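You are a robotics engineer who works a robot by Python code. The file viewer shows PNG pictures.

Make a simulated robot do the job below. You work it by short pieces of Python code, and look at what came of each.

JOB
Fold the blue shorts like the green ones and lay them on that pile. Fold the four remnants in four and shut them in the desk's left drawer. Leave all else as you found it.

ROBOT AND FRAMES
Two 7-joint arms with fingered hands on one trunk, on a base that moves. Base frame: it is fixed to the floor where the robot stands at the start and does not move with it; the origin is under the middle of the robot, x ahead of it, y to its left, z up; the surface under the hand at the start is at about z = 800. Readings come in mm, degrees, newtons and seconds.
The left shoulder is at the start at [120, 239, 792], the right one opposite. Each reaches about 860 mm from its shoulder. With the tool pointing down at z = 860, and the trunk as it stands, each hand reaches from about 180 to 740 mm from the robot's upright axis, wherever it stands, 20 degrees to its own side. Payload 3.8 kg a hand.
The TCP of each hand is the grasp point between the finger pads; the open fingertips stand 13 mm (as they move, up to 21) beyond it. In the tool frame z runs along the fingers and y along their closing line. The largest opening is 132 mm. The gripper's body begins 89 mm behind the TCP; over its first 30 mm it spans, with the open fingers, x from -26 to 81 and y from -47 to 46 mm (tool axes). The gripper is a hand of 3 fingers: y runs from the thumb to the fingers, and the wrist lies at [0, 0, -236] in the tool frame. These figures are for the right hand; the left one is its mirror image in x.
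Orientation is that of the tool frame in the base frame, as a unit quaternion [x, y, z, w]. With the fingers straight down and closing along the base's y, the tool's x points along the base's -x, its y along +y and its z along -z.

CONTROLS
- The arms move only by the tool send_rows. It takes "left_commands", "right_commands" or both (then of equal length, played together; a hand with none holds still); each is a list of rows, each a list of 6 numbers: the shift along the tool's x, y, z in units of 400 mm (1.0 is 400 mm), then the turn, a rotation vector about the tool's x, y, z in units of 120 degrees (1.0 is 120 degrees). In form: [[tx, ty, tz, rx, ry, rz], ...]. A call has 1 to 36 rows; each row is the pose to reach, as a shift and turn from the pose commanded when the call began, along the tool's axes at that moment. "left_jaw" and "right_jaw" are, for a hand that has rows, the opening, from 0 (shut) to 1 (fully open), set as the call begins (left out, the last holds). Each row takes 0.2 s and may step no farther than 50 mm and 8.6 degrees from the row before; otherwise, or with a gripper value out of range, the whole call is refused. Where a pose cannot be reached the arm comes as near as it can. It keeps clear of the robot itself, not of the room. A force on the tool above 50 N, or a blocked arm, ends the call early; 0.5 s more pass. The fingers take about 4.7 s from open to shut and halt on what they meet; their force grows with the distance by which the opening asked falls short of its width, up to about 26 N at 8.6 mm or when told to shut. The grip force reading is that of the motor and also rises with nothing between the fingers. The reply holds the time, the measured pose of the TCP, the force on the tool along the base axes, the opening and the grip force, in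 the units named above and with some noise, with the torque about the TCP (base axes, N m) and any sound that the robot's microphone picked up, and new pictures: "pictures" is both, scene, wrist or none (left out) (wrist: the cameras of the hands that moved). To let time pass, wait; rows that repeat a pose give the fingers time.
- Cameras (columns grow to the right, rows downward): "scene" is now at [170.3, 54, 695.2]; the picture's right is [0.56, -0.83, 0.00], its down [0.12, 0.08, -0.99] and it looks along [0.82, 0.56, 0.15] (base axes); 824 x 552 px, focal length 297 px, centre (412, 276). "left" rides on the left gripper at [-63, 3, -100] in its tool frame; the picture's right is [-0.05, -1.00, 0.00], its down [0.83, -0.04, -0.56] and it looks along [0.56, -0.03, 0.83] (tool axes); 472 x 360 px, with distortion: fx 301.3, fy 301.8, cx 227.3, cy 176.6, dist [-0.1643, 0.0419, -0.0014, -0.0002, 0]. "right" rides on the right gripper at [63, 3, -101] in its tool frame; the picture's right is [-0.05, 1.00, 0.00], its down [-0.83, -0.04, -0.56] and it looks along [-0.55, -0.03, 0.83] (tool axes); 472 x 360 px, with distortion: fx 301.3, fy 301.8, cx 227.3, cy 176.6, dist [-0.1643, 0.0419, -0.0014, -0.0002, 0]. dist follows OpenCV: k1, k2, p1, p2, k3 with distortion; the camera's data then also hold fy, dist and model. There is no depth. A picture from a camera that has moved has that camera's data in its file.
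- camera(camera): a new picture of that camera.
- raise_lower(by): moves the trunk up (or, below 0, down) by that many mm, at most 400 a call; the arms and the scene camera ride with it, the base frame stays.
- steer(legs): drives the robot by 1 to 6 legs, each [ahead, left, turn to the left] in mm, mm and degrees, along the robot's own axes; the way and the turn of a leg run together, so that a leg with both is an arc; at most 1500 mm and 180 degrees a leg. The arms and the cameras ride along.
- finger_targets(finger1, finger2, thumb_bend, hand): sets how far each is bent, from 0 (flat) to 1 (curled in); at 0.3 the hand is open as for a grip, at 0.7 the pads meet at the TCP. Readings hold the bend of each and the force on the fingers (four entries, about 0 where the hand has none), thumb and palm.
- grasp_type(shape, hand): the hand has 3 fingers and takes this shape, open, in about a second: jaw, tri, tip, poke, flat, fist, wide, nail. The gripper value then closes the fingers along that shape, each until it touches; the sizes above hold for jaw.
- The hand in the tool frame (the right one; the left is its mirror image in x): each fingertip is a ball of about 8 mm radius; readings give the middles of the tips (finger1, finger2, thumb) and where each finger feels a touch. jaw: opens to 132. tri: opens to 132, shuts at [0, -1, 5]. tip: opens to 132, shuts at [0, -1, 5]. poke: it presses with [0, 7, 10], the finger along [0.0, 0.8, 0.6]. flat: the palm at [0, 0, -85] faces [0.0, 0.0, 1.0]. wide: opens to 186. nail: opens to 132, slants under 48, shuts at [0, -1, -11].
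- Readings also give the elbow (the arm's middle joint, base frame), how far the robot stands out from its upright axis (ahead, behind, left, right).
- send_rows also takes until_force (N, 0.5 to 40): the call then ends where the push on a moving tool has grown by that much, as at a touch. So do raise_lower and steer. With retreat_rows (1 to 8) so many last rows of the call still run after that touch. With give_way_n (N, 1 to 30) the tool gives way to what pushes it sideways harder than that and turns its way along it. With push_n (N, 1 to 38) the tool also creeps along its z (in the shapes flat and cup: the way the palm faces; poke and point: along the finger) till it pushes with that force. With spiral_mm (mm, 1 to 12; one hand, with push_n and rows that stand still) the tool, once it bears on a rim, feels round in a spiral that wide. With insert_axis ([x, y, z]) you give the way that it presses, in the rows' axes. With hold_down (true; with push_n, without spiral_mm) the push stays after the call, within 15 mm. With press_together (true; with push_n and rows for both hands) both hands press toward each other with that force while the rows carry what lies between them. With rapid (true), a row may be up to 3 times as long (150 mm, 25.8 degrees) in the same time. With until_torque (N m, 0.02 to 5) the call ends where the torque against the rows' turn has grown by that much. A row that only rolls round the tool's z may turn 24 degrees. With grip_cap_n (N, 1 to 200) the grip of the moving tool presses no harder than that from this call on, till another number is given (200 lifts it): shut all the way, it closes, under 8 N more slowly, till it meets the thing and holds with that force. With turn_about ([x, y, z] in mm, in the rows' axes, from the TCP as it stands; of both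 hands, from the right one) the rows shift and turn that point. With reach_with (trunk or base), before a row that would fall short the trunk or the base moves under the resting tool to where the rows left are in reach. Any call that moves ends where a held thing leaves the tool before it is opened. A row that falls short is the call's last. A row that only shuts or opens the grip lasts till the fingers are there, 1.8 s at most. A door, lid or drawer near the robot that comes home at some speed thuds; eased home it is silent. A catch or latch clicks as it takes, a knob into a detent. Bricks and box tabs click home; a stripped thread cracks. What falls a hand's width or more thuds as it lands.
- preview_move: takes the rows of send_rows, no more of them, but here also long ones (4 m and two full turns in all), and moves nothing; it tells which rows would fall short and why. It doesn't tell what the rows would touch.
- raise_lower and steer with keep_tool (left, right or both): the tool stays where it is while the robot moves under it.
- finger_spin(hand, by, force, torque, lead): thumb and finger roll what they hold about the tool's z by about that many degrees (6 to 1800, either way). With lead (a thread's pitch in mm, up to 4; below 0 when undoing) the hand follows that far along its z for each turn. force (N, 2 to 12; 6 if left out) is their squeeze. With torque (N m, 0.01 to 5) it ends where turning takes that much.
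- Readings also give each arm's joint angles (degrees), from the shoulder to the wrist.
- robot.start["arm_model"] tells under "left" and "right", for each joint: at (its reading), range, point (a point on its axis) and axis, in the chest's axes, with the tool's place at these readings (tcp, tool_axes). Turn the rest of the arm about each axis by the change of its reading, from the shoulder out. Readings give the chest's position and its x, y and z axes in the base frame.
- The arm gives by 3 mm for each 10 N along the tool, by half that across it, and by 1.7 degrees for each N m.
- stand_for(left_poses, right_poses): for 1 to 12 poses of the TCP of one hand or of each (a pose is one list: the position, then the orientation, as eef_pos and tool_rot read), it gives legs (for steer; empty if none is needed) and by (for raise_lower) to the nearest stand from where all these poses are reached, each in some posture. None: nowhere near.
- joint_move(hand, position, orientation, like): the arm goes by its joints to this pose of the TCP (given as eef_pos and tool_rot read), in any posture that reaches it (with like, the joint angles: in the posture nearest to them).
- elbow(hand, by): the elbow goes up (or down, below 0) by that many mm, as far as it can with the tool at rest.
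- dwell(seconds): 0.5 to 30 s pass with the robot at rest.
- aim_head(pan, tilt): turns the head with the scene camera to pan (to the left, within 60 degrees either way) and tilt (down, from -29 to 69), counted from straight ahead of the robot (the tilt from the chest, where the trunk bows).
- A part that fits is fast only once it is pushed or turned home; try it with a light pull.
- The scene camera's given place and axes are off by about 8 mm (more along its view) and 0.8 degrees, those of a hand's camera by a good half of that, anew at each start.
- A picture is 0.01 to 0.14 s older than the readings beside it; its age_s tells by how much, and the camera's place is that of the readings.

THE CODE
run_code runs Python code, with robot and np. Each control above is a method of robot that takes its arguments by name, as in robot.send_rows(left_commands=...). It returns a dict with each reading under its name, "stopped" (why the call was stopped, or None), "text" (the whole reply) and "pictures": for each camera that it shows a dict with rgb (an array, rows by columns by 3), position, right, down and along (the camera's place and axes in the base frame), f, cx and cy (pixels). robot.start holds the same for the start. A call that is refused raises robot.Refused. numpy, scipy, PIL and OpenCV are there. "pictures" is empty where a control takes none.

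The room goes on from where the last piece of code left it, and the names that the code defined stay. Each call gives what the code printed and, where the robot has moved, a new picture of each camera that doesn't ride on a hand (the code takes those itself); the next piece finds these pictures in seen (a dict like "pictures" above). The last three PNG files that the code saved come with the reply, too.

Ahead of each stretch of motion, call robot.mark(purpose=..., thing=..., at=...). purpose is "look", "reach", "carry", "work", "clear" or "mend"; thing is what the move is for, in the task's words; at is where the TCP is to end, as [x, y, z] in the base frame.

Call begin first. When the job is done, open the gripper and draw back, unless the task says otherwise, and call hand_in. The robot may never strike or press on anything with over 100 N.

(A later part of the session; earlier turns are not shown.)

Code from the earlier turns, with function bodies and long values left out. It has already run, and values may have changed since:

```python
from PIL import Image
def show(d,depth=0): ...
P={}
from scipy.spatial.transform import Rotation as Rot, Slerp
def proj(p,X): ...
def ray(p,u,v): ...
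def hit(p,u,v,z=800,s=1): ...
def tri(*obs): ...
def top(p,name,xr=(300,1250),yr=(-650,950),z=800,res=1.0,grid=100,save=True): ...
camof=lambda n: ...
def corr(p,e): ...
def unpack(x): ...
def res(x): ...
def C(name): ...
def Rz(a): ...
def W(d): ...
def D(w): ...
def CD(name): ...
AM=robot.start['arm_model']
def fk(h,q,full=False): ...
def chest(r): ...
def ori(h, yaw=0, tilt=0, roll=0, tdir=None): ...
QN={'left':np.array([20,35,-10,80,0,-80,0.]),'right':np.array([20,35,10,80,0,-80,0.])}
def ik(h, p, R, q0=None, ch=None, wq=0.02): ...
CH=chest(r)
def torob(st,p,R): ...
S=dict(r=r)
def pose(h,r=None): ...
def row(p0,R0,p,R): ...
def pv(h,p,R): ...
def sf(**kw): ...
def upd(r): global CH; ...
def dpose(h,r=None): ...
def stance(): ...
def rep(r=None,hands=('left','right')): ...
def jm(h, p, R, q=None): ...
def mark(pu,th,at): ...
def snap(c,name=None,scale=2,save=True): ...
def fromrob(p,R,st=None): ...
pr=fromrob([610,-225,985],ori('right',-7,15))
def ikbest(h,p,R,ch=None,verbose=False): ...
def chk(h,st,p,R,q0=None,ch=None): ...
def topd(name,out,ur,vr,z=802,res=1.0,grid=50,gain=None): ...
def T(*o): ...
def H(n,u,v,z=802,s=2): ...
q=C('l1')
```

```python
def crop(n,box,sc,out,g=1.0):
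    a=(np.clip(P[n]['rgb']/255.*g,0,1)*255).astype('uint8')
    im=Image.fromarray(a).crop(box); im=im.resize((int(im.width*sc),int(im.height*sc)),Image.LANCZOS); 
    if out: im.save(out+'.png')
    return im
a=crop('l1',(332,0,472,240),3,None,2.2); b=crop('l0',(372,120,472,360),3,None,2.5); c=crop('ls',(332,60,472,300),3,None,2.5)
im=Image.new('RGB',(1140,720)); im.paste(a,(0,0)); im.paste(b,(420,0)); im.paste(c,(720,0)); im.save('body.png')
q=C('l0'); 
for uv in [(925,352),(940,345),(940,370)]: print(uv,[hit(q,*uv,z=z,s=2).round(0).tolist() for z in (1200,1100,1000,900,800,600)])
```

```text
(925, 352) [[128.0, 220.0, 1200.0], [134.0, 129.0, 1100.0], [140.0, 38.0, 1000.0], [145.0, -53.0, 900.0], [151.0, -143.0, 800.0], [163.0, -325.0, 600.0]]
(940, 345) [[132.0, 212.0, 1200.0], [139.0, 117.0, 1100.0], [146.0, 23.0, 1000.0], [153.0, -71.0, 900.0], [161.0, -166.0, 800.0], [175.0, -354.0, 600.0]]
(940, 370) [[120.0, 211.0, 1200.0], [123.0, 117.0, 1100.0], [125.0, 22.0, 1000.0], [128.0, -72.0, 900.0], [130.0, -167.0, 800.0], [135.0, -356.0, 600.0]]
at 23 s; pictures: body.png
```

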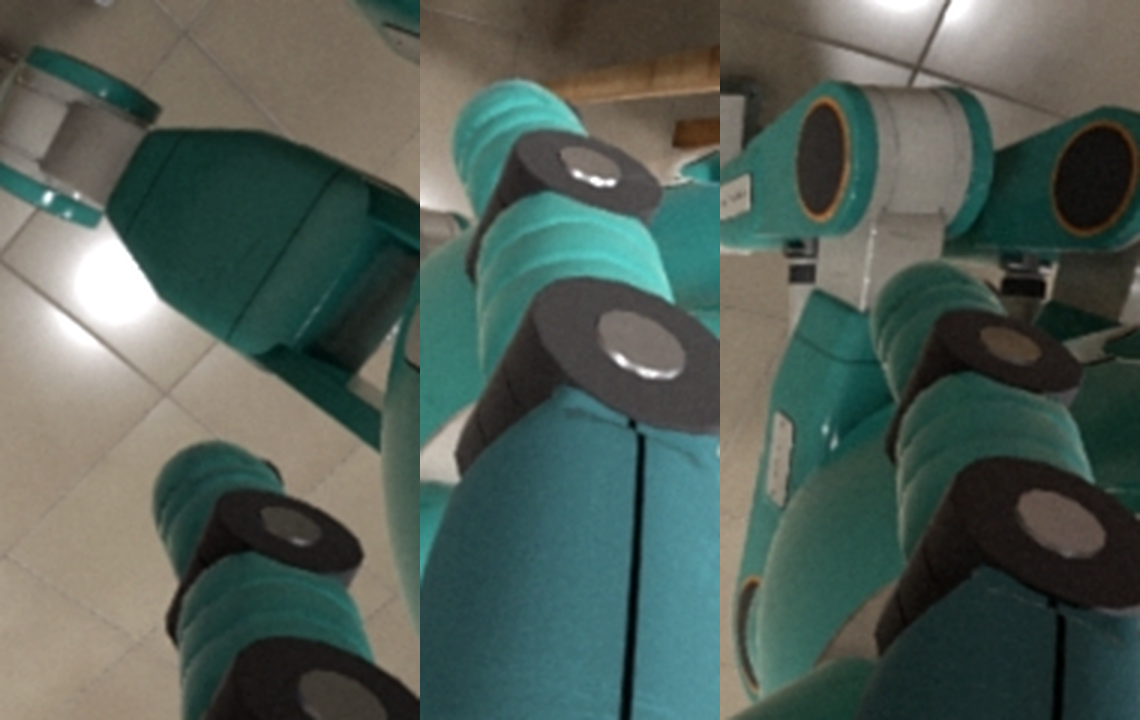

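```python
from scipy.interpolate import PchipInterpolator, CubicSpline
def plan(ways,v=40,w=7.5,ease=True,start=None):
    # ways: {hand:[(p,R),...]} desk frame; returns dense poses per hand, step <= v mm and w deg per row
    n=len(next(iter(ways.values()))); Wp={}
    for h,l in ways.items():
        cur=start[h] if start else dpose(h); L=[cur]
        for p,R in l: L.append((np.array(p,float) if p is not None else L[-1][0],R if R is not None else L[-1][1]))
        Wp[h]=L
    seg=[max(max(np.linalg.norm(L[i+1][0]-L[i][0])/v,np.degrees((L[i][1].inv()*L[i+1][1]).magnitude())/w,1e-3) for L in Wp.values()) for i in range(n)]
    t=np.r_[0,np.cumsum(seg)]; tt=np.linspace(0,t[-1],600)
    fs={h:(PchipInterpolator(t,np.array([a for a,b in L])),Slerp(t,Rot.concatenate([b for a,b in L]))) for h,L in Wp.items()}
    ds=np.zeros(599)
    for fp,fr in fs.values():
        pp=fp(tt); rr=fr(tt)
        ds=np.maximum(ds,np.maximum(np.linalg.norm(np.diff(pp,axis=0),axis=1)/v,np.degrees((rr[:-1].inv()*rr[1:]).magnitude())/w))
    s=np.r_[0,np.cumsum(ds+1e-9)]; N=max(1,int(np.ceil(s[-1]+(1.0 if ease and s[-1]>1 else 0))))
    wts=np.ones(N)
    if ease and N>=3: wts[0]=.55; wts[-1]=.45
    ss=np.cumsum(wts)/wts.sum()*s[-1]; ti=np.clip(np.interp(ss,s,tt),0,t[-1])
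    return {h:[(fp(x),fr(x)) for x in ti] for h,(fp,fr) in fs.items()}
def rows_of(h,poses):
    p0,R0=dpose(h); return [[float(x) for x in row(p0,R0,p,R)] for p,R in poses]
def send(pl,jaw=None,quiet=False,**kw):
    N=len(next(iter(pl.values())))
    for i in range(0,N,36):
        a={h+'_commands':rows_of(h,l[i:i+36]) for h,l in pl.items()}
        if jaw and i==0:
            for h,mm in jaw.items(): a[h+'_jaw']=float(np.clip(mm/132,0,1))
        r=upd(robot.send_rows(**a,**kw))
        if r['stopped']: break
    if not quiet: rep(r,list(pl))
    return r
def go(jaw=None,v=40,w=7.5,quiet=False,left=None,right=None,**kw):
    ways={h:l for h,l in(('left',left),('right',right)) if l is not None}
    return send(plan(ways,v,w),jaw,quiet,**kw)
def prev(v=40,w=7.5,**ways):
    pl=plan(ways,v,w); o=robot.preview_move(**{h+'_commands':rows_of(h,l[:36]) for h,l in pl.items()})
    print(len(next(iter(pl.values()))),'rows:',[l for l in o['text'].split('\n') if 'fingertips' not in l]); return o
def leg(to):
    st=stance(); th=to[2]-st[2]; d=Rz(-(st[2]+th/2)).apply([to[0]-st[0],to[1]-st[1],0]); k=np.sinc(np.radians(th)/2/np.pi)
    return [float(d[0]/k),float(d[1]/k),float(th)]
def drive(to,**kw):
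    r=upd(robot.steer(legs=[leg(to)],**kw)); rep(r); return r
mark('reach','the blue shorts',[455,-140,930])
# right arm: elbow outward, on the way to the hover pose
pr=fromrob([615,-195,985],ori('right',-8,15))
rep(jm('right',*pr))
drive((-210,-170,18))
r=upd(robot.raise_lower(by=-60)); rep(r); print(r['chest position'],r['chest axes'],r['stands out'])
```

```text
right rob [ 615. -195.  985.] err 0.1 [ 82.  46. -50.  78.  67. -95. 142.] elbow [ 330. -373. 1146.] wrist [ 554. -187. 1213.]
t 27.4 stopped: None stance [-339.9 -232.6    9.7] chest z 1172.0
  left [-40.1 -28.8 999.7] z [-0.0, 0.0, -1.0] y [0.87, 0.49, -0.0] F [0.1, 0.0, -0.2] w 131.9 g 0.1 q [82, 61, -52, 132, 97, -101, 108] elb [-124.  251. 1177.]
  right [ 299.2 -321.2  984.6] z [0.26, 0.0, -0.97] y [0.03, -1.0, 0.0] F [-0.2, -0.2, -0.3] w 131.9 g 0.0 q [82, 46, -50, 78, 67, -95, 142] elb [  49. -545. 1146.]
t 29.3 stopped: None stance [-206.9 -169.6   17.6] chest z 1172.0
  left [  59.2   75.1 1000.2] z [-0.0, 0.0, -1.0] y [0.79, 0.61, -0.0] F [0.2, 0.1, 0.0] w 131.9 g 0.1 q [82, 61, -52, 132, 97, -101, 108] elb [ -64.  341. 1177.]
  right [ 436.7 -165.   985.5] z [0.26, 0.04, -0.97] y [0.18, -0.98, 0.0] F [-0.3, -0.5, -0.2] w 131.9 g 0.0 q [82, 46, -50, 78, 67, -95, 141] elb [ 221. -422. 1146.]
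t 30.6 stopped: None stance [-206.7 -169.4   17.6] chest z 1110.0
  left [ 59.2  75.3 941.1] z [-0.0, 0.0, -1.0] y [0.79, 0.61, -0.0] F [0.1, 0.3, -0.4] w 131.9 g 0.1 q [91, 64, -46, 139, 101, -104, 116] elb [ -27.  351. 1103.]
  right [ 437.5 -165.3  927.1] z [0.26, 0.05, -0.96] y [0.18, -0.98, 0.0] F [-0.1, -0.4, -0.5] w 131.9 g 0.0 q [80, 38, -21, 89, 46, -115, 136] elb [ 239. -390.  996.]
[170.2, 45.4, 1110.0] [[0.9133, 0.1329, -0.385], [-0.144, 0.9896, 0.0], [0.381, 0.0554, 0.9229]] [660.0, 280.0, 510.0, 420.0]
at 31 s; pictures: scene
```

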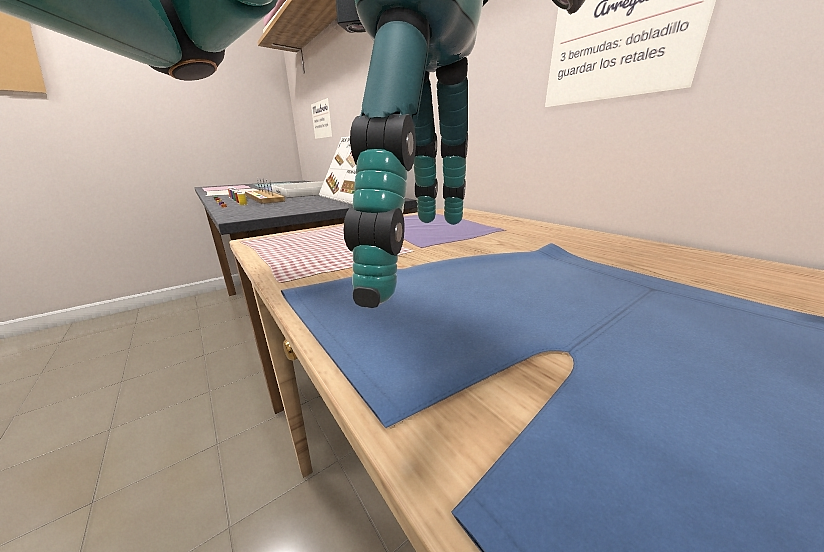

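```python
def head(pan,tilt):
    r=upd(robot.aim_head(pan=pan,tilt=tilt)); return r
print(CH[0])
head(-25,25)
snap('scene','s3',save=False); print(CD('s3')['position'],S['r']['head pan, tilt']); snap('right','r2'); snap('left','l2',save=False)
a=topd('r2','t',(250,600),(-350,50),z=805,res=.6); b=topd('l2','t',(-50,300),(-50,350),res=.6)
Image.fromarray(np.hstack([b,a])).save('t.png')
```

```text
[  31.2    2.5 1110. ]
[ -22.9 -147.3  979.7] [-25.0, 25.1]
at 32 s; pictures: scene, r2.png, t.png
```

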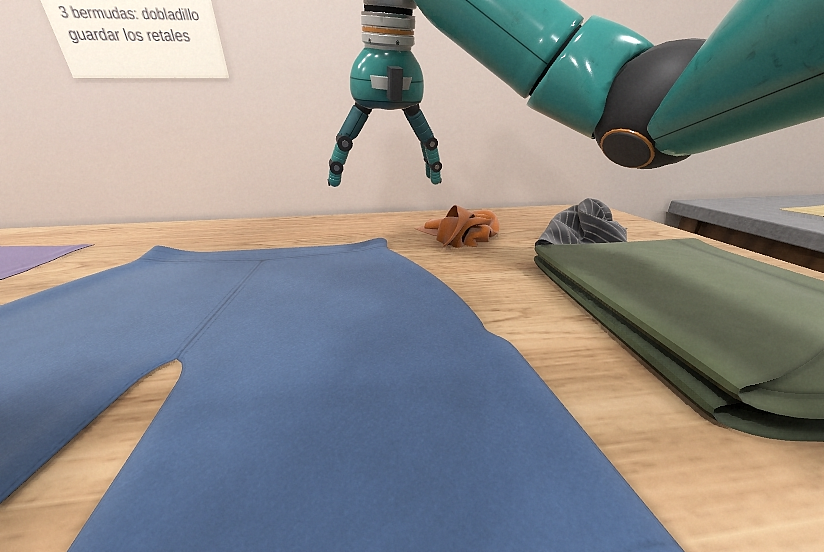

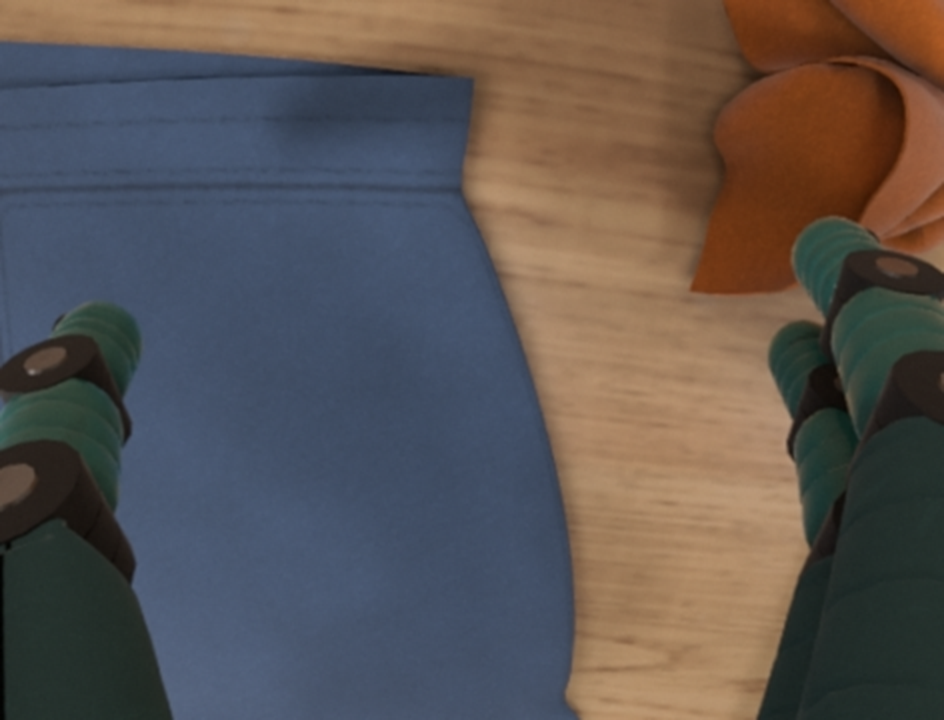

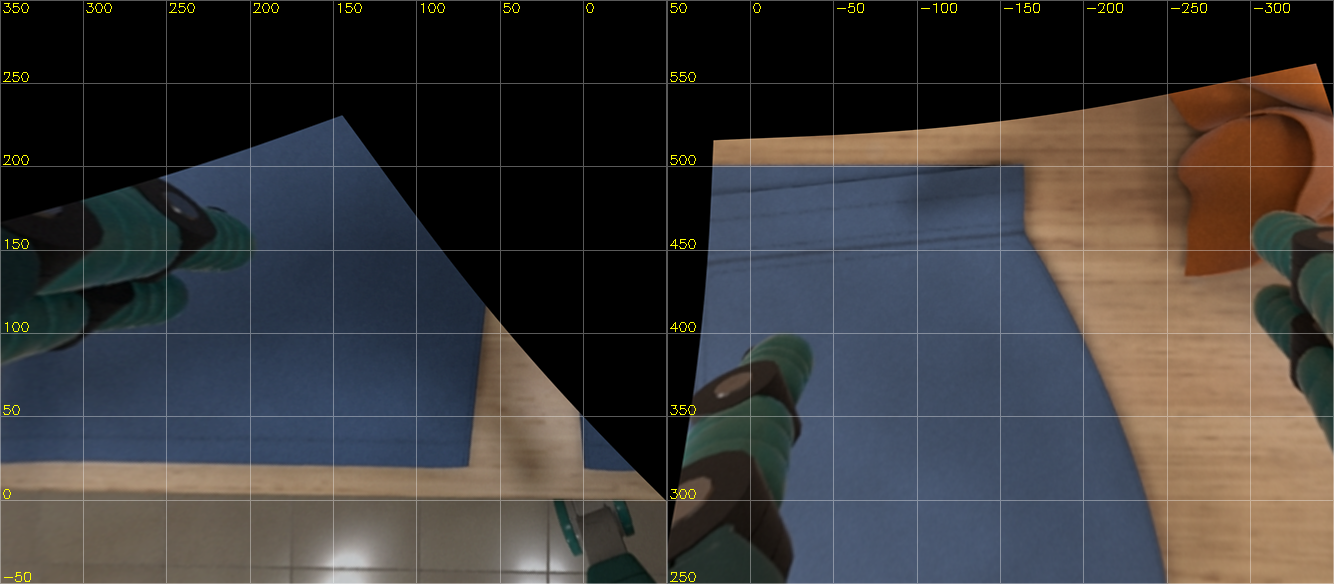

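```python
RA=ori('left',-90); RB=ori('right',0,12)
chk('left',stance(),[59,-258,815],RA); chk('right',stance(),[468,-130,815],RB)
prev(left=[([65,-150,900],RA),([59,-258,835],RA),([59,-258,812],RA)],right=[([455,-140,880],RB),([468,-130,838],RB),([468,-130,812],RB)])
```

```text
left rob [ 226.5 -164.8  815. ] err 0.0 [  97.   -1.  -73.  102.   71. -101.  103.] elbow [ 350.  104. 1006.] wrist [ 227. -165. 1051.]
right rob [ 655.  -166.4  815. ] err 0.0 [ 86.  40. -49.  70.  58. -91. 150.] elbow [ 372. -333. 1020.] wrist [ 608. -152. 1046.]
11 rows: ['every row is in reach']
at 32 s; pictures: scene
```

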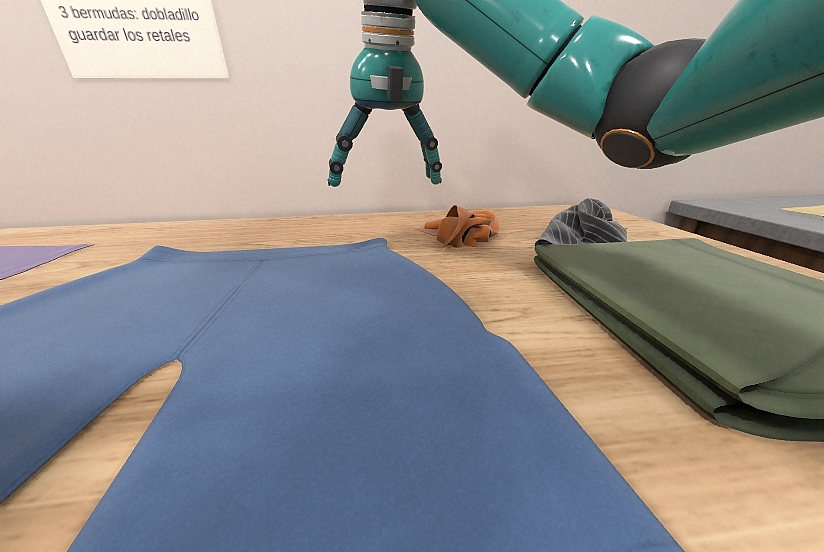

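```python
mark('reach','the blue shorts',[59,-258,836])
go(left=[([65,-150,900],RA),([59,-258,836],RA)],right=[([455,-140,880],RB),([468,-130,842],RB)],jaw=dict(left=44,right=44),v=28)
r=S['r']; print(r['left_fingertips'],r['right_fingertips'],r['left_bend'])
def both(n):
    snap('left','l%d'%n,save=False); snap('right','r%d'%n,save=False)
    a=crop('l%d'%n,(0,0,472,360),1.6,None,1.35); b=crop('r%d'%n,(0,0,472,360),1.6,None)
    im=Image.new('RGB',(a.width*2,a.height)); im.paste(a,(0,0)); im.paste(b,(a.width,0)); im.save('both.png')
both(3)
```

```text
t 35.6 stopped: None stance [-206.7 -169.4   17.6] chest z 1109.1
  left [  59.4 -257.8  836.7] z [0.0, -0.0, -1.0] y [1.0, 0.0, 0.0] F [0.1, 0.2, 0.2] w 43.9 g 0.1 q [108, 2, -76, 104, 81, -92, 106] elb [ 112.   37. 1066.]
  right [ 467.2 -129.3  841.6] z [0.21, 0.0, -0.98] y [0.0, -1.0, -0.0] F [-0.1, -0.3, -0.1] w 43.2 g 0.0 q [82, 34, -32, 71, 45, -102, 144] elb [ 238. -355.  992.]
   ["left joints allow a turn about the tool's z of: [270.0, -70.0]", "right joints allow a turn about the tool's z of: [40.0, -320.0]"]
[[-12.2, 30.6, 5.0], [11.9, 29.6, 5.9], [-0.9, -31.0, 4.1]] [[12.3, 30.2, 5.2], [-12.2, 29.9, 5.1], [0.2, -30.9, 4.5]] [0.57, 0.57, 0.57]
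at 36 s; pictures: scene, both.png
```

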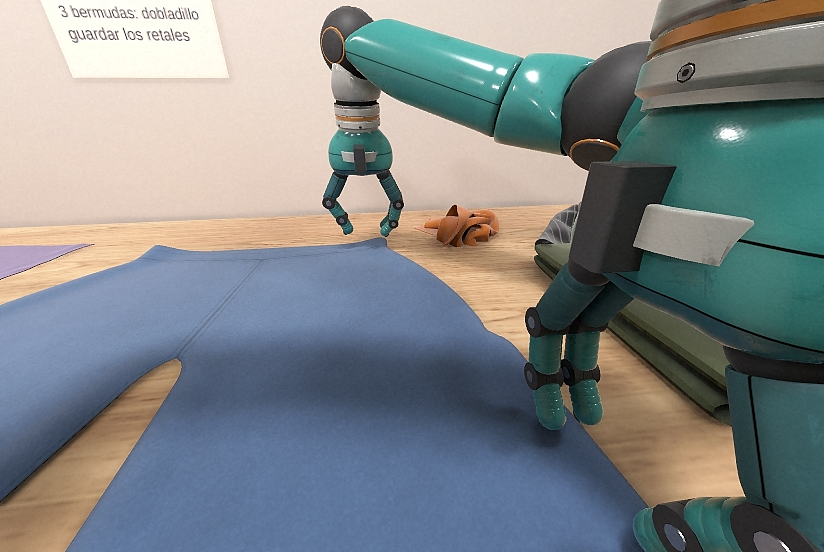

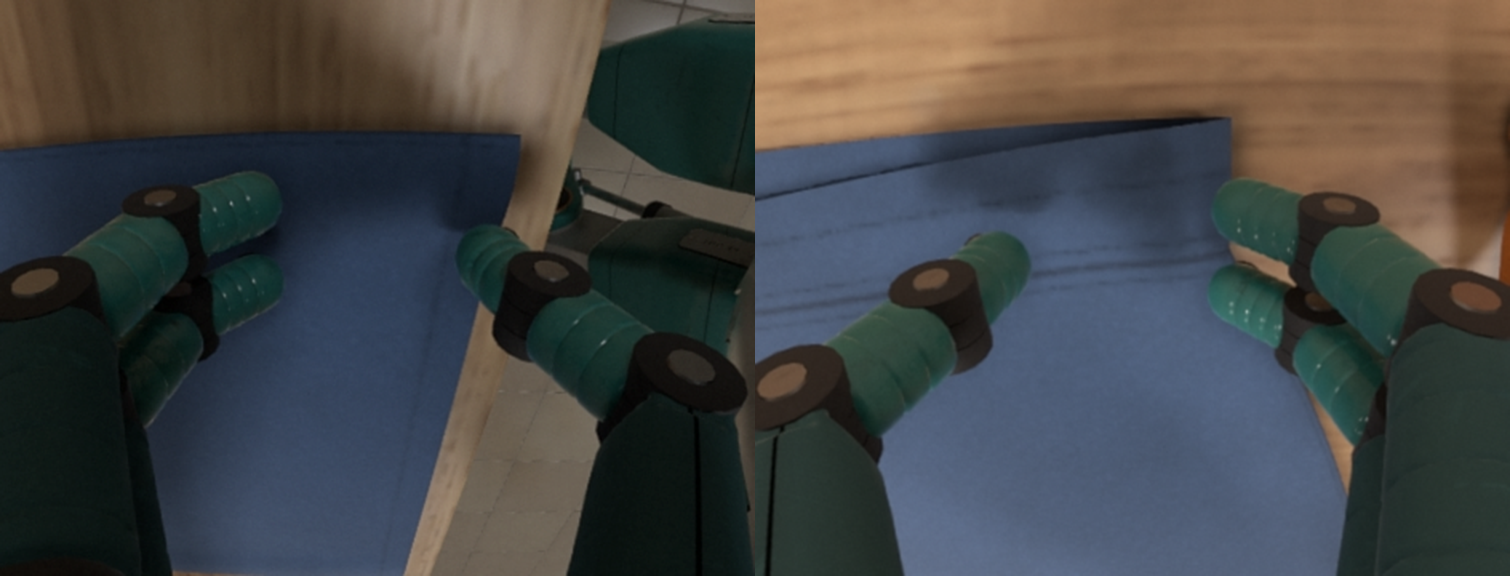

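```python
print('hem corner',H('l3',520,135,803,1.6),'waist corner',H('r3',1230-755,118,812,1.6),H('r3',1235-755,255,810,1.6))
mark('reach','the blue shorts',[59,-258,816])
r=go(left=[([59,-258,819],RA)],right=[([472,-128,822],RB)],v=12)
def hold(hs,n,dp=None):
    out={}
    for h in hs:
        p,R=dpose(h); d=np.array((dp or {}).get(h,[0,0,0]),float)
        out[h]=[(p+d*(i+1)/n,R) for i in range(n)]
    return out
r=send(hold(['left','right'],6),push_n=7)
print(r['left_finger forces'],r['right_finger forces'],r['left_fingertips'],r['right_fingertips'])
both(4)
```

```text
hem corner [  16.  -279.4  803. ] waist corner [ 501.7 -162.9  812. ] [ 460.4 -165.8  810. ]
t 36.7 stopped: None stance [-206.7 -169.4   17.6] chest z 1109.0
  left [  59.  -258.6  819.1] z [-0.0, 0.01, -1.0] y [1.0, -0.01, -0.0] F [0.4, 0.2, 0.0] w 43.9 g 0.1 q [107, 1, -78, 102, 79, -91, 105] elb [ 110.   35. 1057.]
  right [ 472.3 -128.4  822. ] z [0.21, 0.0, -0.98] y [-0.01, -1.0, -0.0] F [-0.3, -0.2, 0.0] w 43.2 g 0.0 q [81, 32, -32, 69, 44, -99, 143] elb [ 236. -352.  986.]
   ["left joints allow a turn about the tool's z of: [270.0, -70.0]", "right joints allow a turn about the tool's z of: [40.0, -320.0]"]
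t 38.4 stopped: None stance [-206.7 -169.4   17.6] chest z 1109.4
  left [  58.9 -258.6  816.8] z [-0.0, 0.0, -1.0] y [1.0, -0.01, -0.0] F [1.1, 1.7, 8.4] w 43.5 g 0.0 q [107, 1, -78, 102, 79, -91, 105] elb [ 110.   35. 1056.]
  right [ 473.8 -127.6  816.5] z [0.21, -0.0, -0.98] y [-0.01, -1.0, 0.0] F [-1.2, -1.2, 6.5] w 43.9 g 0.2 q [81, 32, -33, 67, 43, -98, 142] elb [ 236. -350.  984.]
   ["left joints allow a turn about the tool's z of: [270.0, -70.0]", "right joints allow a turn about the tool's z of: [40.0, -320.0]"]
[0.0, 0.0, 0.1, 0.0, 0.0, 0.0] [0.0, 0.1, 0.0, 0.0, 0.1, 0.0] [[-12.2, 30.6, 5.0], [11.9, 29.6, 5.9], [-0.9, -31.0, 4.1]] [[12.3, 30.2, 5.2], [-12.2, 29.9, 5.1], [0.2, -30.9, 4.5]]
at 39 s; pictures: scene, both.png
```

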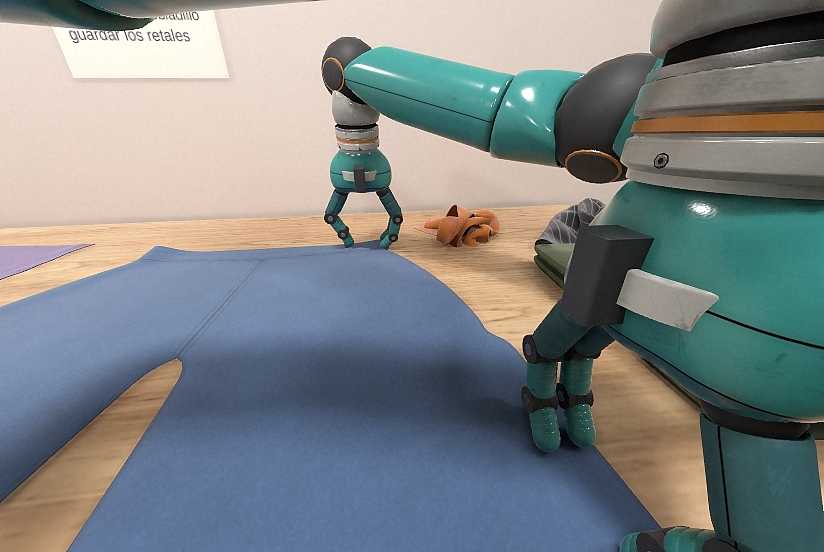

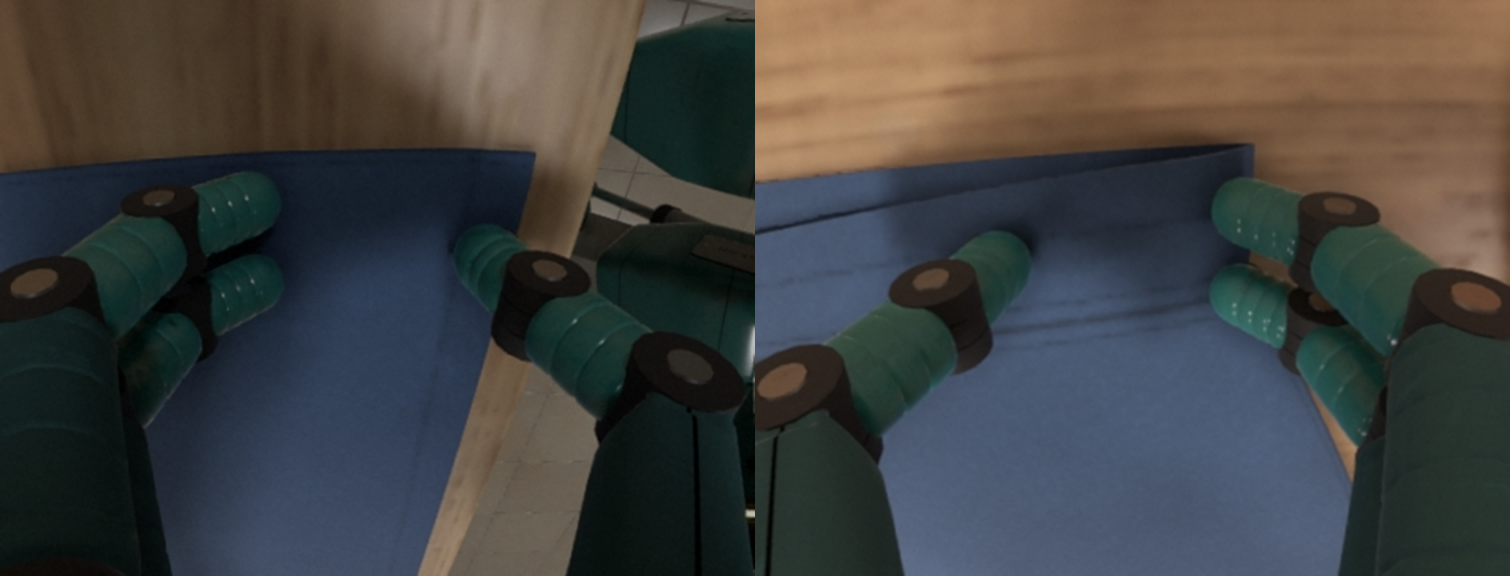

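```python
_rep=rep
def rep(r=None,hands=('left','right')):
    r=r or S['r']
    print('t %.1f'%r['time'],'stopped:',r['stopped'],'stance',np.round(stance(),1),'chest z',r['chest position'][2])
    for h in hands:
        p,R=dpose(h,r)
        print(' ',h,p,'z',R.apply([0,0,1]).round(2).tolist(),'y',R.apply([0,1,0]).round(2).tolist(),'F',r[h+'_force'],'w',r[h+'_gripper_width'],'g',r[h+'_finger_force'],'q',np.round(r[h+'_joint angles']).astype(int).tolist(),'elb',D(r[h+'_elbow']).round(0))
    ex=[l for l in r['text'].split('\n') if not l.startswith(('time','left_','right_','trunk travel','robot x','stands out','chest','head pan')) and 'joints allow' not in l]
    if ex: print('  ',ex)
mark('work','the blue shorts',[74,-258,816])
r=send(hold(['left','right'],10,dict(left=[15,0,0],right=[0,10,0])),jaw=dict(left=0,right=0),push_n=7)
print(r['left_finger forces'],r['right_finger forces'])
both(5)
```

```text
t 41.1 stopped: None stance [-206.6 -169.4   17.6] chest z 1109.2
  left [  74.8 -258.3  818.2] z [0.01, 0.0, -1.0] y [1.0, -0.0, 0.01] F [2.0, 0.8, 5.6] w 0.0 g 26.0 q [107, 2, -78, 100, 79, -91, 102] elb [ 111.   37. 1058.]
  right [ 473.5 -118.9  813.8] z [0.21, -0.0, -0.98] y [-0.01, -1.0, -0.0] F [-1.5, -1.1, 3.2] w 0.0 g 25.7 q [82, 31, -33, 66, 43, -98, 143] elb [ 235. -341.  985.]
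[0.0, 0.0, 0.0, 0.0, 0.0, 0.0] [0.1, 0.0, 0.0, 0.0, 0.1, 0.0]
at 41 s; pictures: scene, both.png
```

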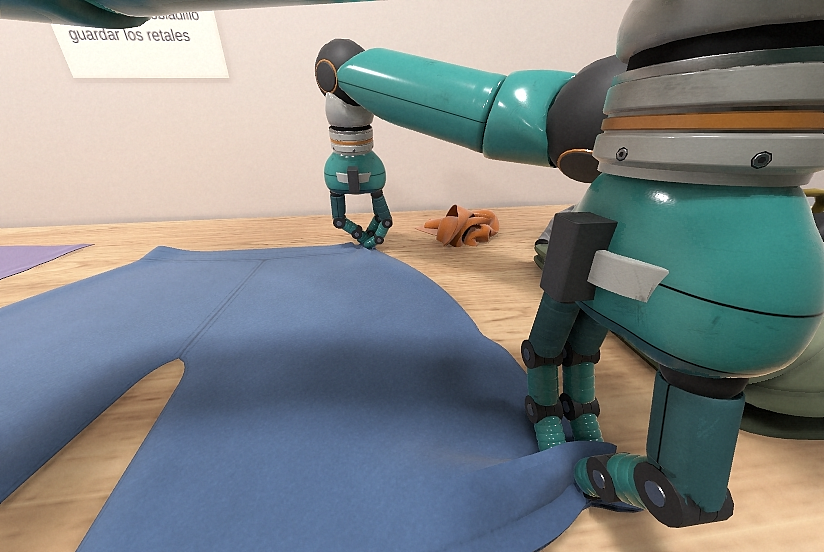

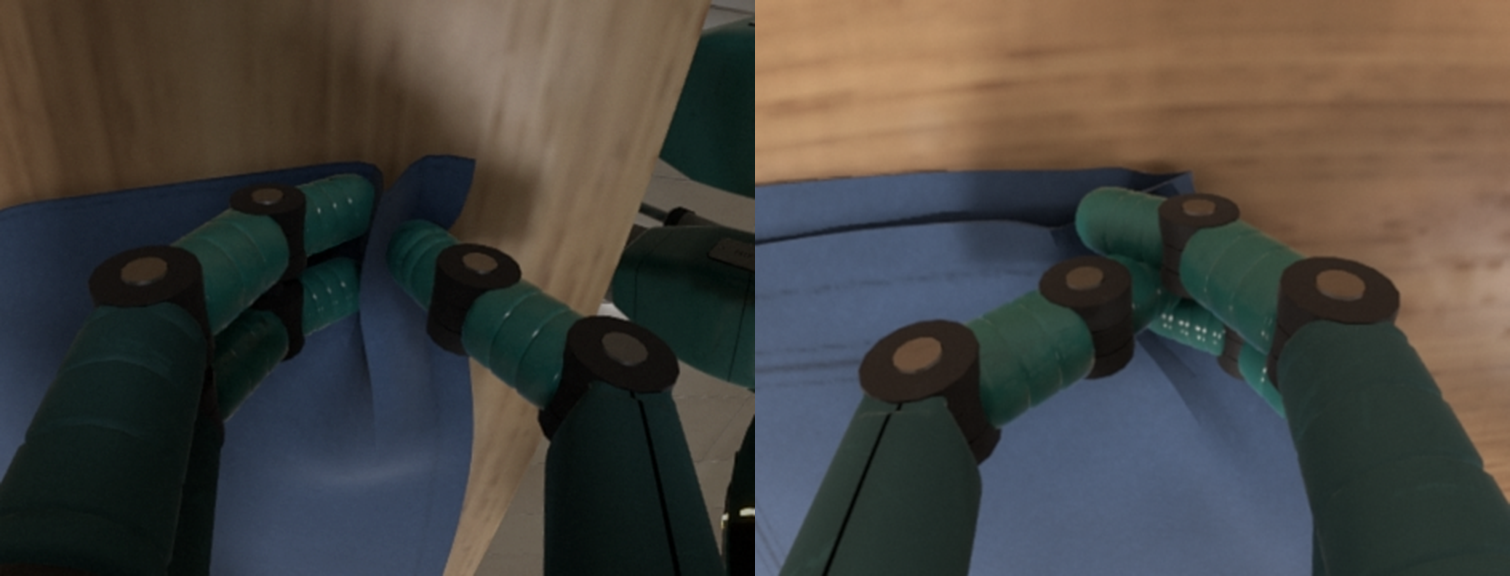

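```python
mark('work','the blue shorts',[76,-245,865])
r=go(left=[([76,-245,865],RA)],right=[([472,-113,848],RB)],v=16)
print(r['left_fingertips'],r['right_fingertips'],r['left_bend'],r['right_bend'])
both(6)
```

```text
t 42.8 stopped: None stance [-206.7 -169.4   17.6] chest z 1108.9
  left [  75.9 -244.5  862.6] z [-0.0, 0.0, -1.0] y [1.0, 0.0, -0.0] F [0.6, 0.4, -0.5] w 0.0 g 25.9 q [110, 5, -72, 104, 84, -94, 103] elb [ 116.   50. 1079.]
  right [ 472.8 -112.3  847.5] z [0.21, 0.0, -0.98] y [0.0, -1.0, -0.0] F [-0.2, -0.3, -0.2] w 0.0 g 11.4 q [85, 31, -32, 67, 44, -102, 143] elb [ 240. -335. 1000.]
[[-11.9, 5.9, 5.9], [12.0, 6.6, 6.0], [0.3, -10.2, 3.8]] [[12.2, -4.4, 2.3], [-11.6, 9.0, 2.0], [0.0, 7.1, -2.1]] [0.7, 0.71, 0.68] [0.75, 0.71, 0.77]
at 43 s; pictures: scene, both.png
```

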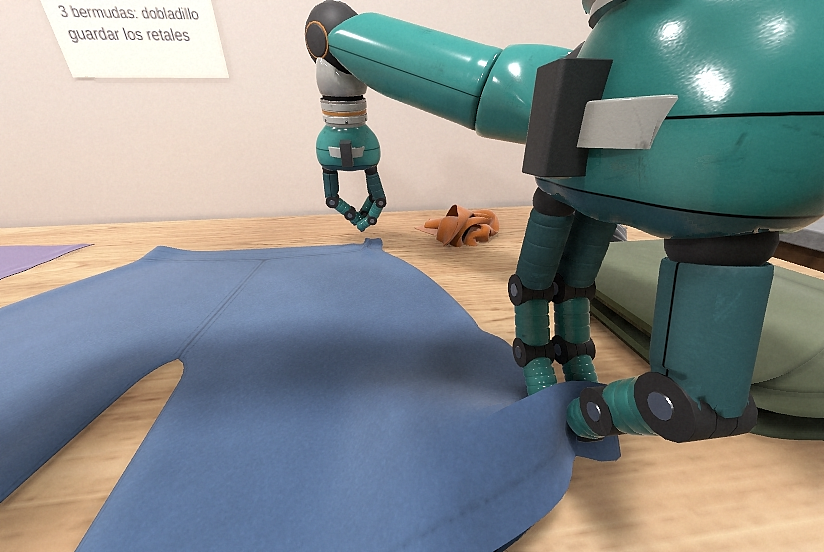

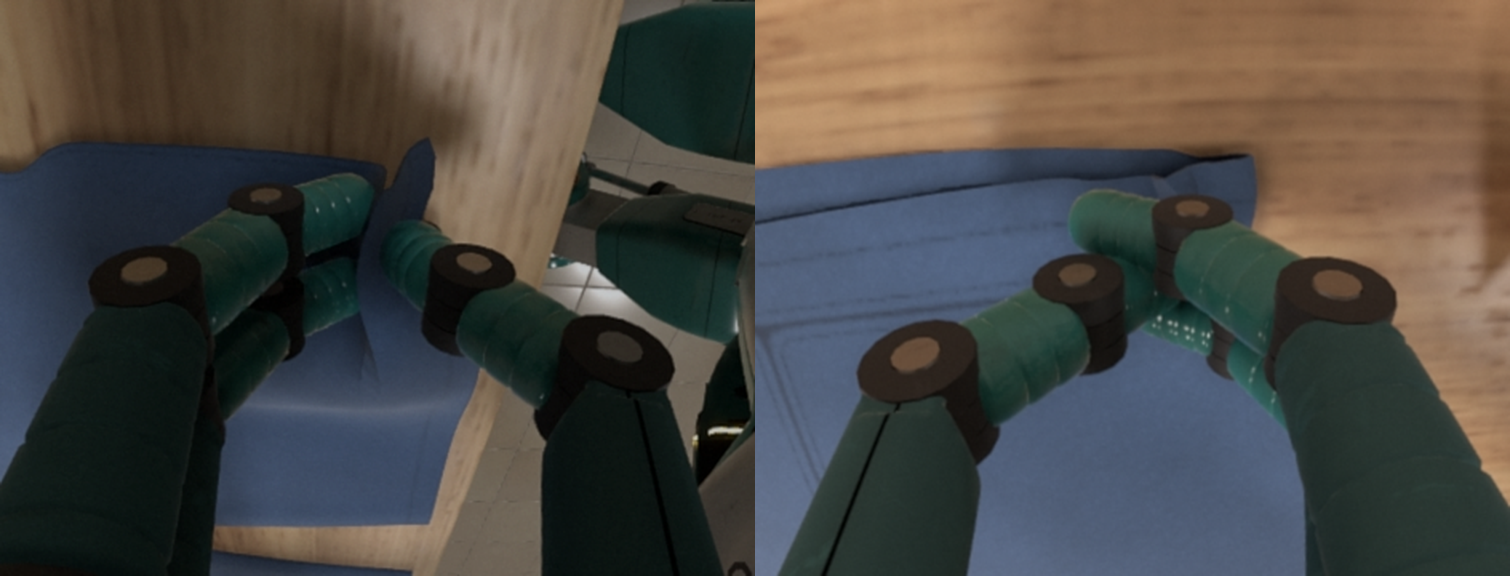

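```python
RB=ori('right',103,0)
chk('right',stance(),[452,-147,815],RB,S['r']['right_joint angles'])
mark('mend','the blue shorts',[452,-147,835])
r=go(right=[([452,-147,838],RB)],jaw=dict(right=50),w=8)
snap('right','r7'); topd('r7','t',(330,560),(-280,-20),z=805,res=.4);
```

```text
right rob [ 634.6 -177.8  815. ] err 0.0 [  85.   36.  -39.   61.   60. -101.   38.] elbow [ 373. -317. 1010.] wrist [ 635. -178. 1051.]
t 46.1 stopped: None stance [-206.7 -169.4   17.6] chest z 1109.0
  right [ 452.1 -147.   838.5] z [-0.0, -0.01, -1.0] y [0.97, 0.22, -0.0] F [-0.4, 0.4, -0.2] w 50.3 g 0.0 q [88, 38, -42, 62, 64, -102, 39] elb [ 251. -362. 1029.]
at 46 s; pictures: scene, r7.png, t.png
```

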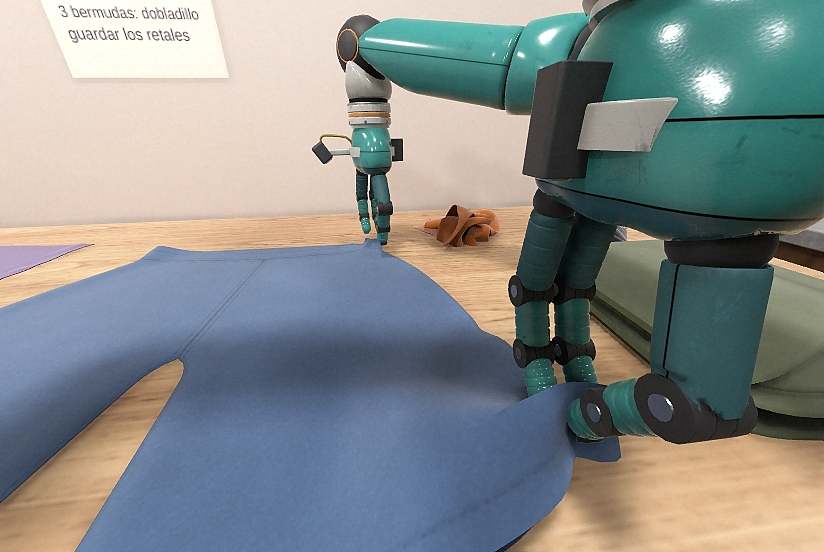

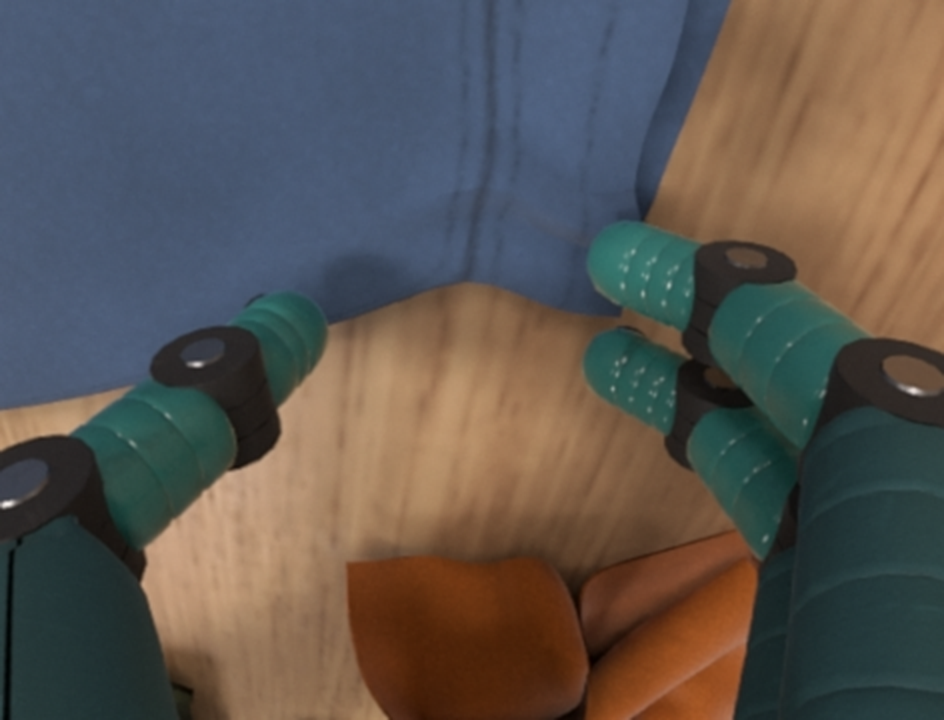

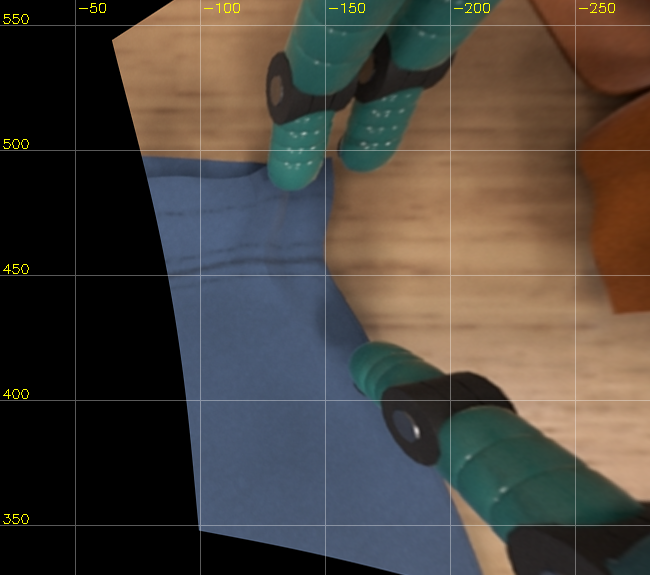

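```python
def tips(h):
    r=S['r']; t=np.array(r[h+'_fingertips']); return 'gap %.1f'%((t[0,1]+t[1,1])/2-t[2,1]),r[h+'_bend']
def pinch(hs,drift=None,n=None,push=7,pre=4):
    r=send(hold(hs,pre),push_n=push,quiet=True); print('pressed',[(dpose(h)[0][2].round(1),r[h+'_force']) for h in hs])
    n=n or int(np.ceil(max(r[h+'_gripper_width'] for h in hs)/28/.2))+2
    r=send(hold(hs,n,drift),jaw={h:0 for h in hs},push_n=push)
    print([tips(h) for h in hs]); return r
mark('mend','the blue shorts',[447,-134,816])
go(right=[([447,-134,832],RB),([447,-134,818],RB)],v=12,quiet=True)
pinch(['right'],dict(right=[-12,-3,0]))
snap('right','r8',scale=1.5);
```

```text
pressed [(np.float64(814.2), [-0.7, -1.7, 7.5])]
t 51.4 stopped: None stance [-206.7 -169.4   17.6] chest z 1108.9
  right [ 435.5 -135.3  815.4] z [0.01, 0.01, -1.0] y [0.97, 0.22, 0.01] F [1.5, 0.5, 7.8] w 4.8 g 0.1 q [85, 37, -42, 66, 63, -100, 42] elb [ 245. -365. 1011.]
[('gap 24.3', [0.7, 0.7, 0.66])]
at 52 s; pictures: scene, r8.png
```

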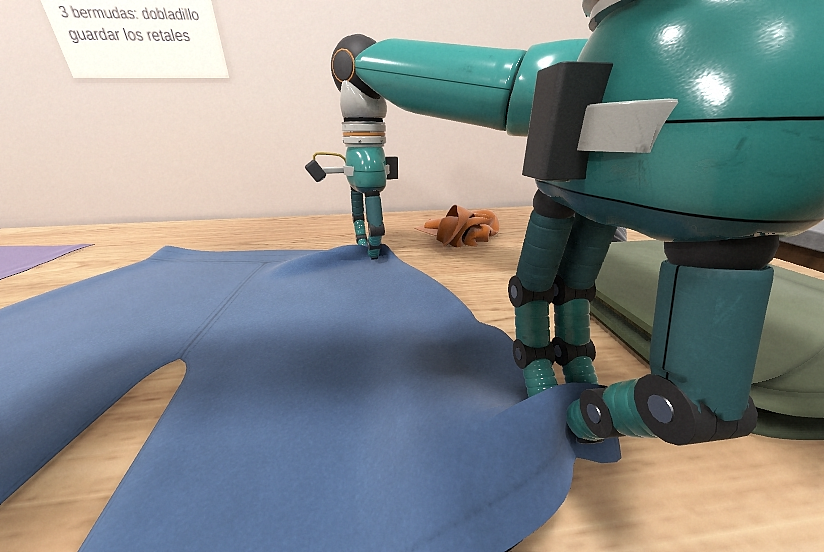

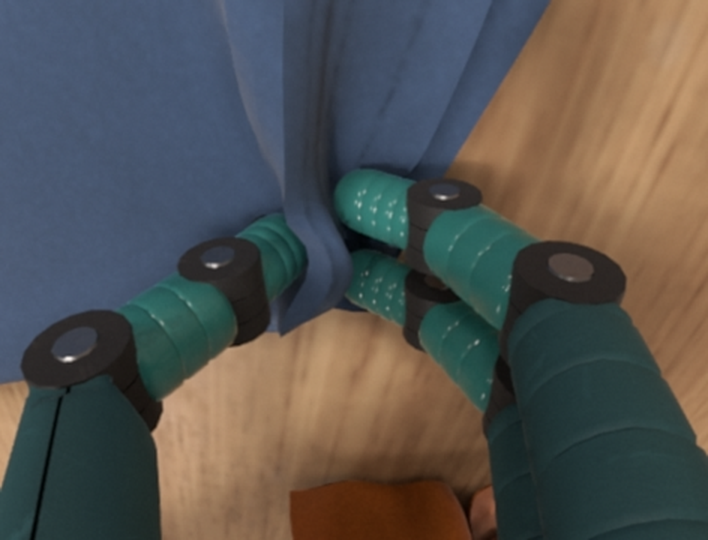

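```python
st2=(-205,95,17.6)
chk('right',st2,[435,207,835],ori('right',77,-35,-25),S['r']['right_joint angles'])
chk('left',st2,[75,336,835],ori('left',-90,50),S['r']['left_joint angles'])
mark('work','the blue shorts',[80,-95,1005])
r=go(left=[([77,-215,900],RA),([80,-95,1005],ori('left',-90,15))],right=[([434,-122,850],RB),([430,-88,888],ori('right',95,-10,-8))],v=28)
print(tips('left'),tips('right'))
head(-5,20); both(9)
```

```text
right rob [643.9 -86.8 835. ] err 20.9 [ 109.   -1.  -78.   11.   55. -102.   71.] elbow [ 360.  -81. 1065.] wrist [ 619.   60. 1016.]
left rob [339.8 145.1 835. ] err 0.0 [  32.   40.    0.  120.   95. -100.   31.] elbow [153. 434. 854.] wrist [394. 318. 987.]
t 54.1 stopped: None stance [-206.7 -169.4   17.6] chest z 1109.2
  left [  80.1  -94.5 1004. ] z [-0.0, -0.26, -0.96] y [1.0, -0.01, 0.0] F [0.6, -0.2, -1.1] w 0.0 g 25.8 q [104, 39, -45, 128, 103, -97, 94] elb [  76.  241. 1111.]
  right [429.6 -89.8 883.3] z [0.14, -0.16, -0.98] y [0.99, 0.09, 0.13] F [-1.1, -0.4, -0.3] w 2.4 g 26.2 q [97, 32, -51, 64, 59, -107, 59] elb [ 252. -307. 1060.]
('gap 16.4', [0.7, 0.71, 0.68]) ('gap 14.9', [0.73, 0.73, 0.66])
at 55 s; pictures: scene, both.png
```

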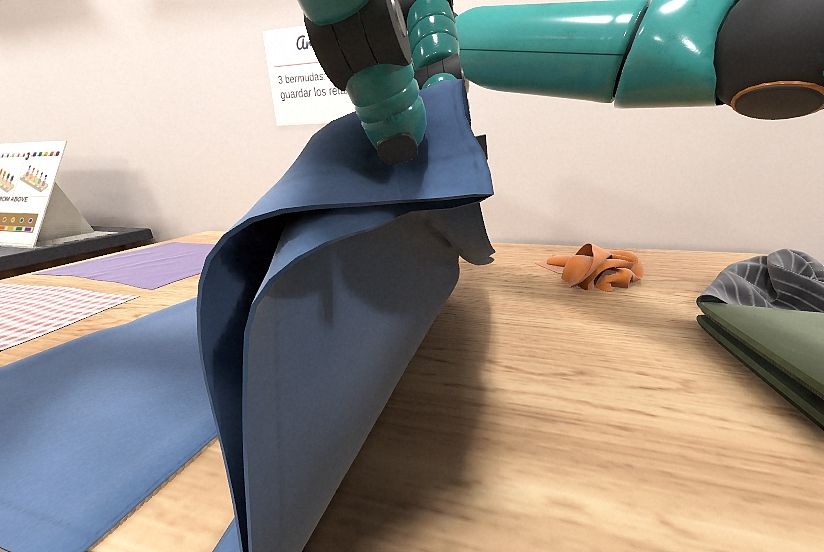

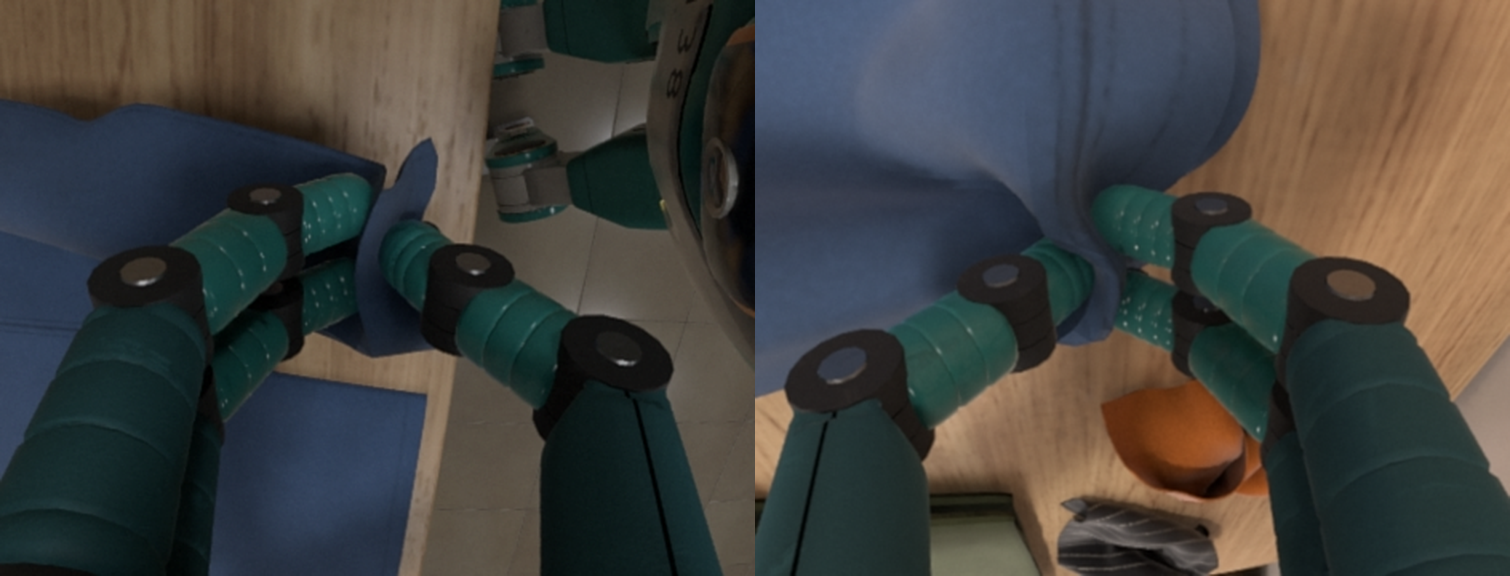

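```python
def flipR(R0,psi,lean=0,yaw=0):
    return Rz(yaw)*Rot.from_euler('y',-lean,degrees=True)*Rot.from_euler('x',-psi,degrees=True)*R0
for st2 in [(-205,200,18),(-205,250,18)]:
  for psi,lean,yaw in [(55,0,0),(55,0,10),(60,15,10)]:
    R=flipR(ori('right',90),psi,lean,yaw); print(st2,psi,lean,yaw,R.apply([0,0,1]))
    chk('right',st2,[435,200,850],R,S['r']['right_joint angles'])
  chk('left',st2,[75,325,850],flipR(ori('left',-90),70),S['r']['left_joint angles'])
  chk('left',st2,[80,155,1000],flipR(ori('left',-90),15),S['r']['left_joint angles'])
```

```text
(-205, 200, 18) 55 0 0 [ 0.  -0.8 -0.6]
right rob [ 608.7 -197.8  850. ] err 15.9 [ 107.    6. -102.   11.   74. -112.   40.] elbow [ 376. -122. 1052.] wrist [650. -19. 992.]
(-205, 200, 18) 55 0 10 [ 0.1 -0.8 -0.6]
right rob [ 608.7 -197.8  850. ] err 0.0 [ 113.   11. -123.   29.   95. -105.   44.] elbow [ 388. -141. 1084.] wrist [636.  -6. 986.]
(-205, 200, 18) 60 15 10 [ 0.3 -0.8 -0.5]
right rob [ 608.7 -197.8  850. ] err 0.0 [ 115.   13. -126.   41.   90. -104.   65.] elbow [ 391. -147. 1099.] wrist [607.   9. 964.]
left rob [304.9  32.4 850. ] err 0.0 [ 28.  19.  -4. 121.  92. -97.  32.] elbow [123. 335. 796.] wrist [374. 244. 931.]
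left rob [ 257.1 -130.9 1000. ] err 0.0 [ 109.   15.  -49.  115.   92. -101.  103.] elbow [ 394.  170. 1099.] wrist [ 276.  -73. 1228.]
(-205, 250, 18) 55 0 0 [ 0.  -0.8 -0.6]
right rob [ 593.2 -245.3  850. ] err 0.0 [ 114.   16. -130.   31.  104. -106.   48.] elbow [ 396. -170. 1092.] wrist [653. -61. 986.]
(-205, 250, 18) 55 0 10 [ 0.1 -0.8 -0.6]
right rob [ 593.2 -245.3  850. ] err 0.0 [ 116.   24. -121.   51.   93. -103.   54.] elbow [ 401. -204. 1123.] wrist [620. -54. 986.]
(-205, 250, 18) 60 15 10 [ 0.3 -0.8 -0.5]
right rob [ 593.2 -245.3  850. ] err 0.0 [ 117.   23. -124.   59.   87. -102.   72.] elbow [ 401. -201. 1127.] wrist [591. -38. 964.]
left rob [289.5 -15.2 850. ] err 0.0 [ 28.  17. -12. 123.  87. -91.  35.] elbow [124. 320. 792.] wrist [358. 196. 931.]
left rob [ 241.7 -178.4 1000. ] err 0.0 [ 111.    7.  -50.  107.   88. -100.  103.] elbow [ 380.  123. 1101.] wrist [ 261. -120. 1228.]
at 55 s; pictures: none, as the robot has not moved
```

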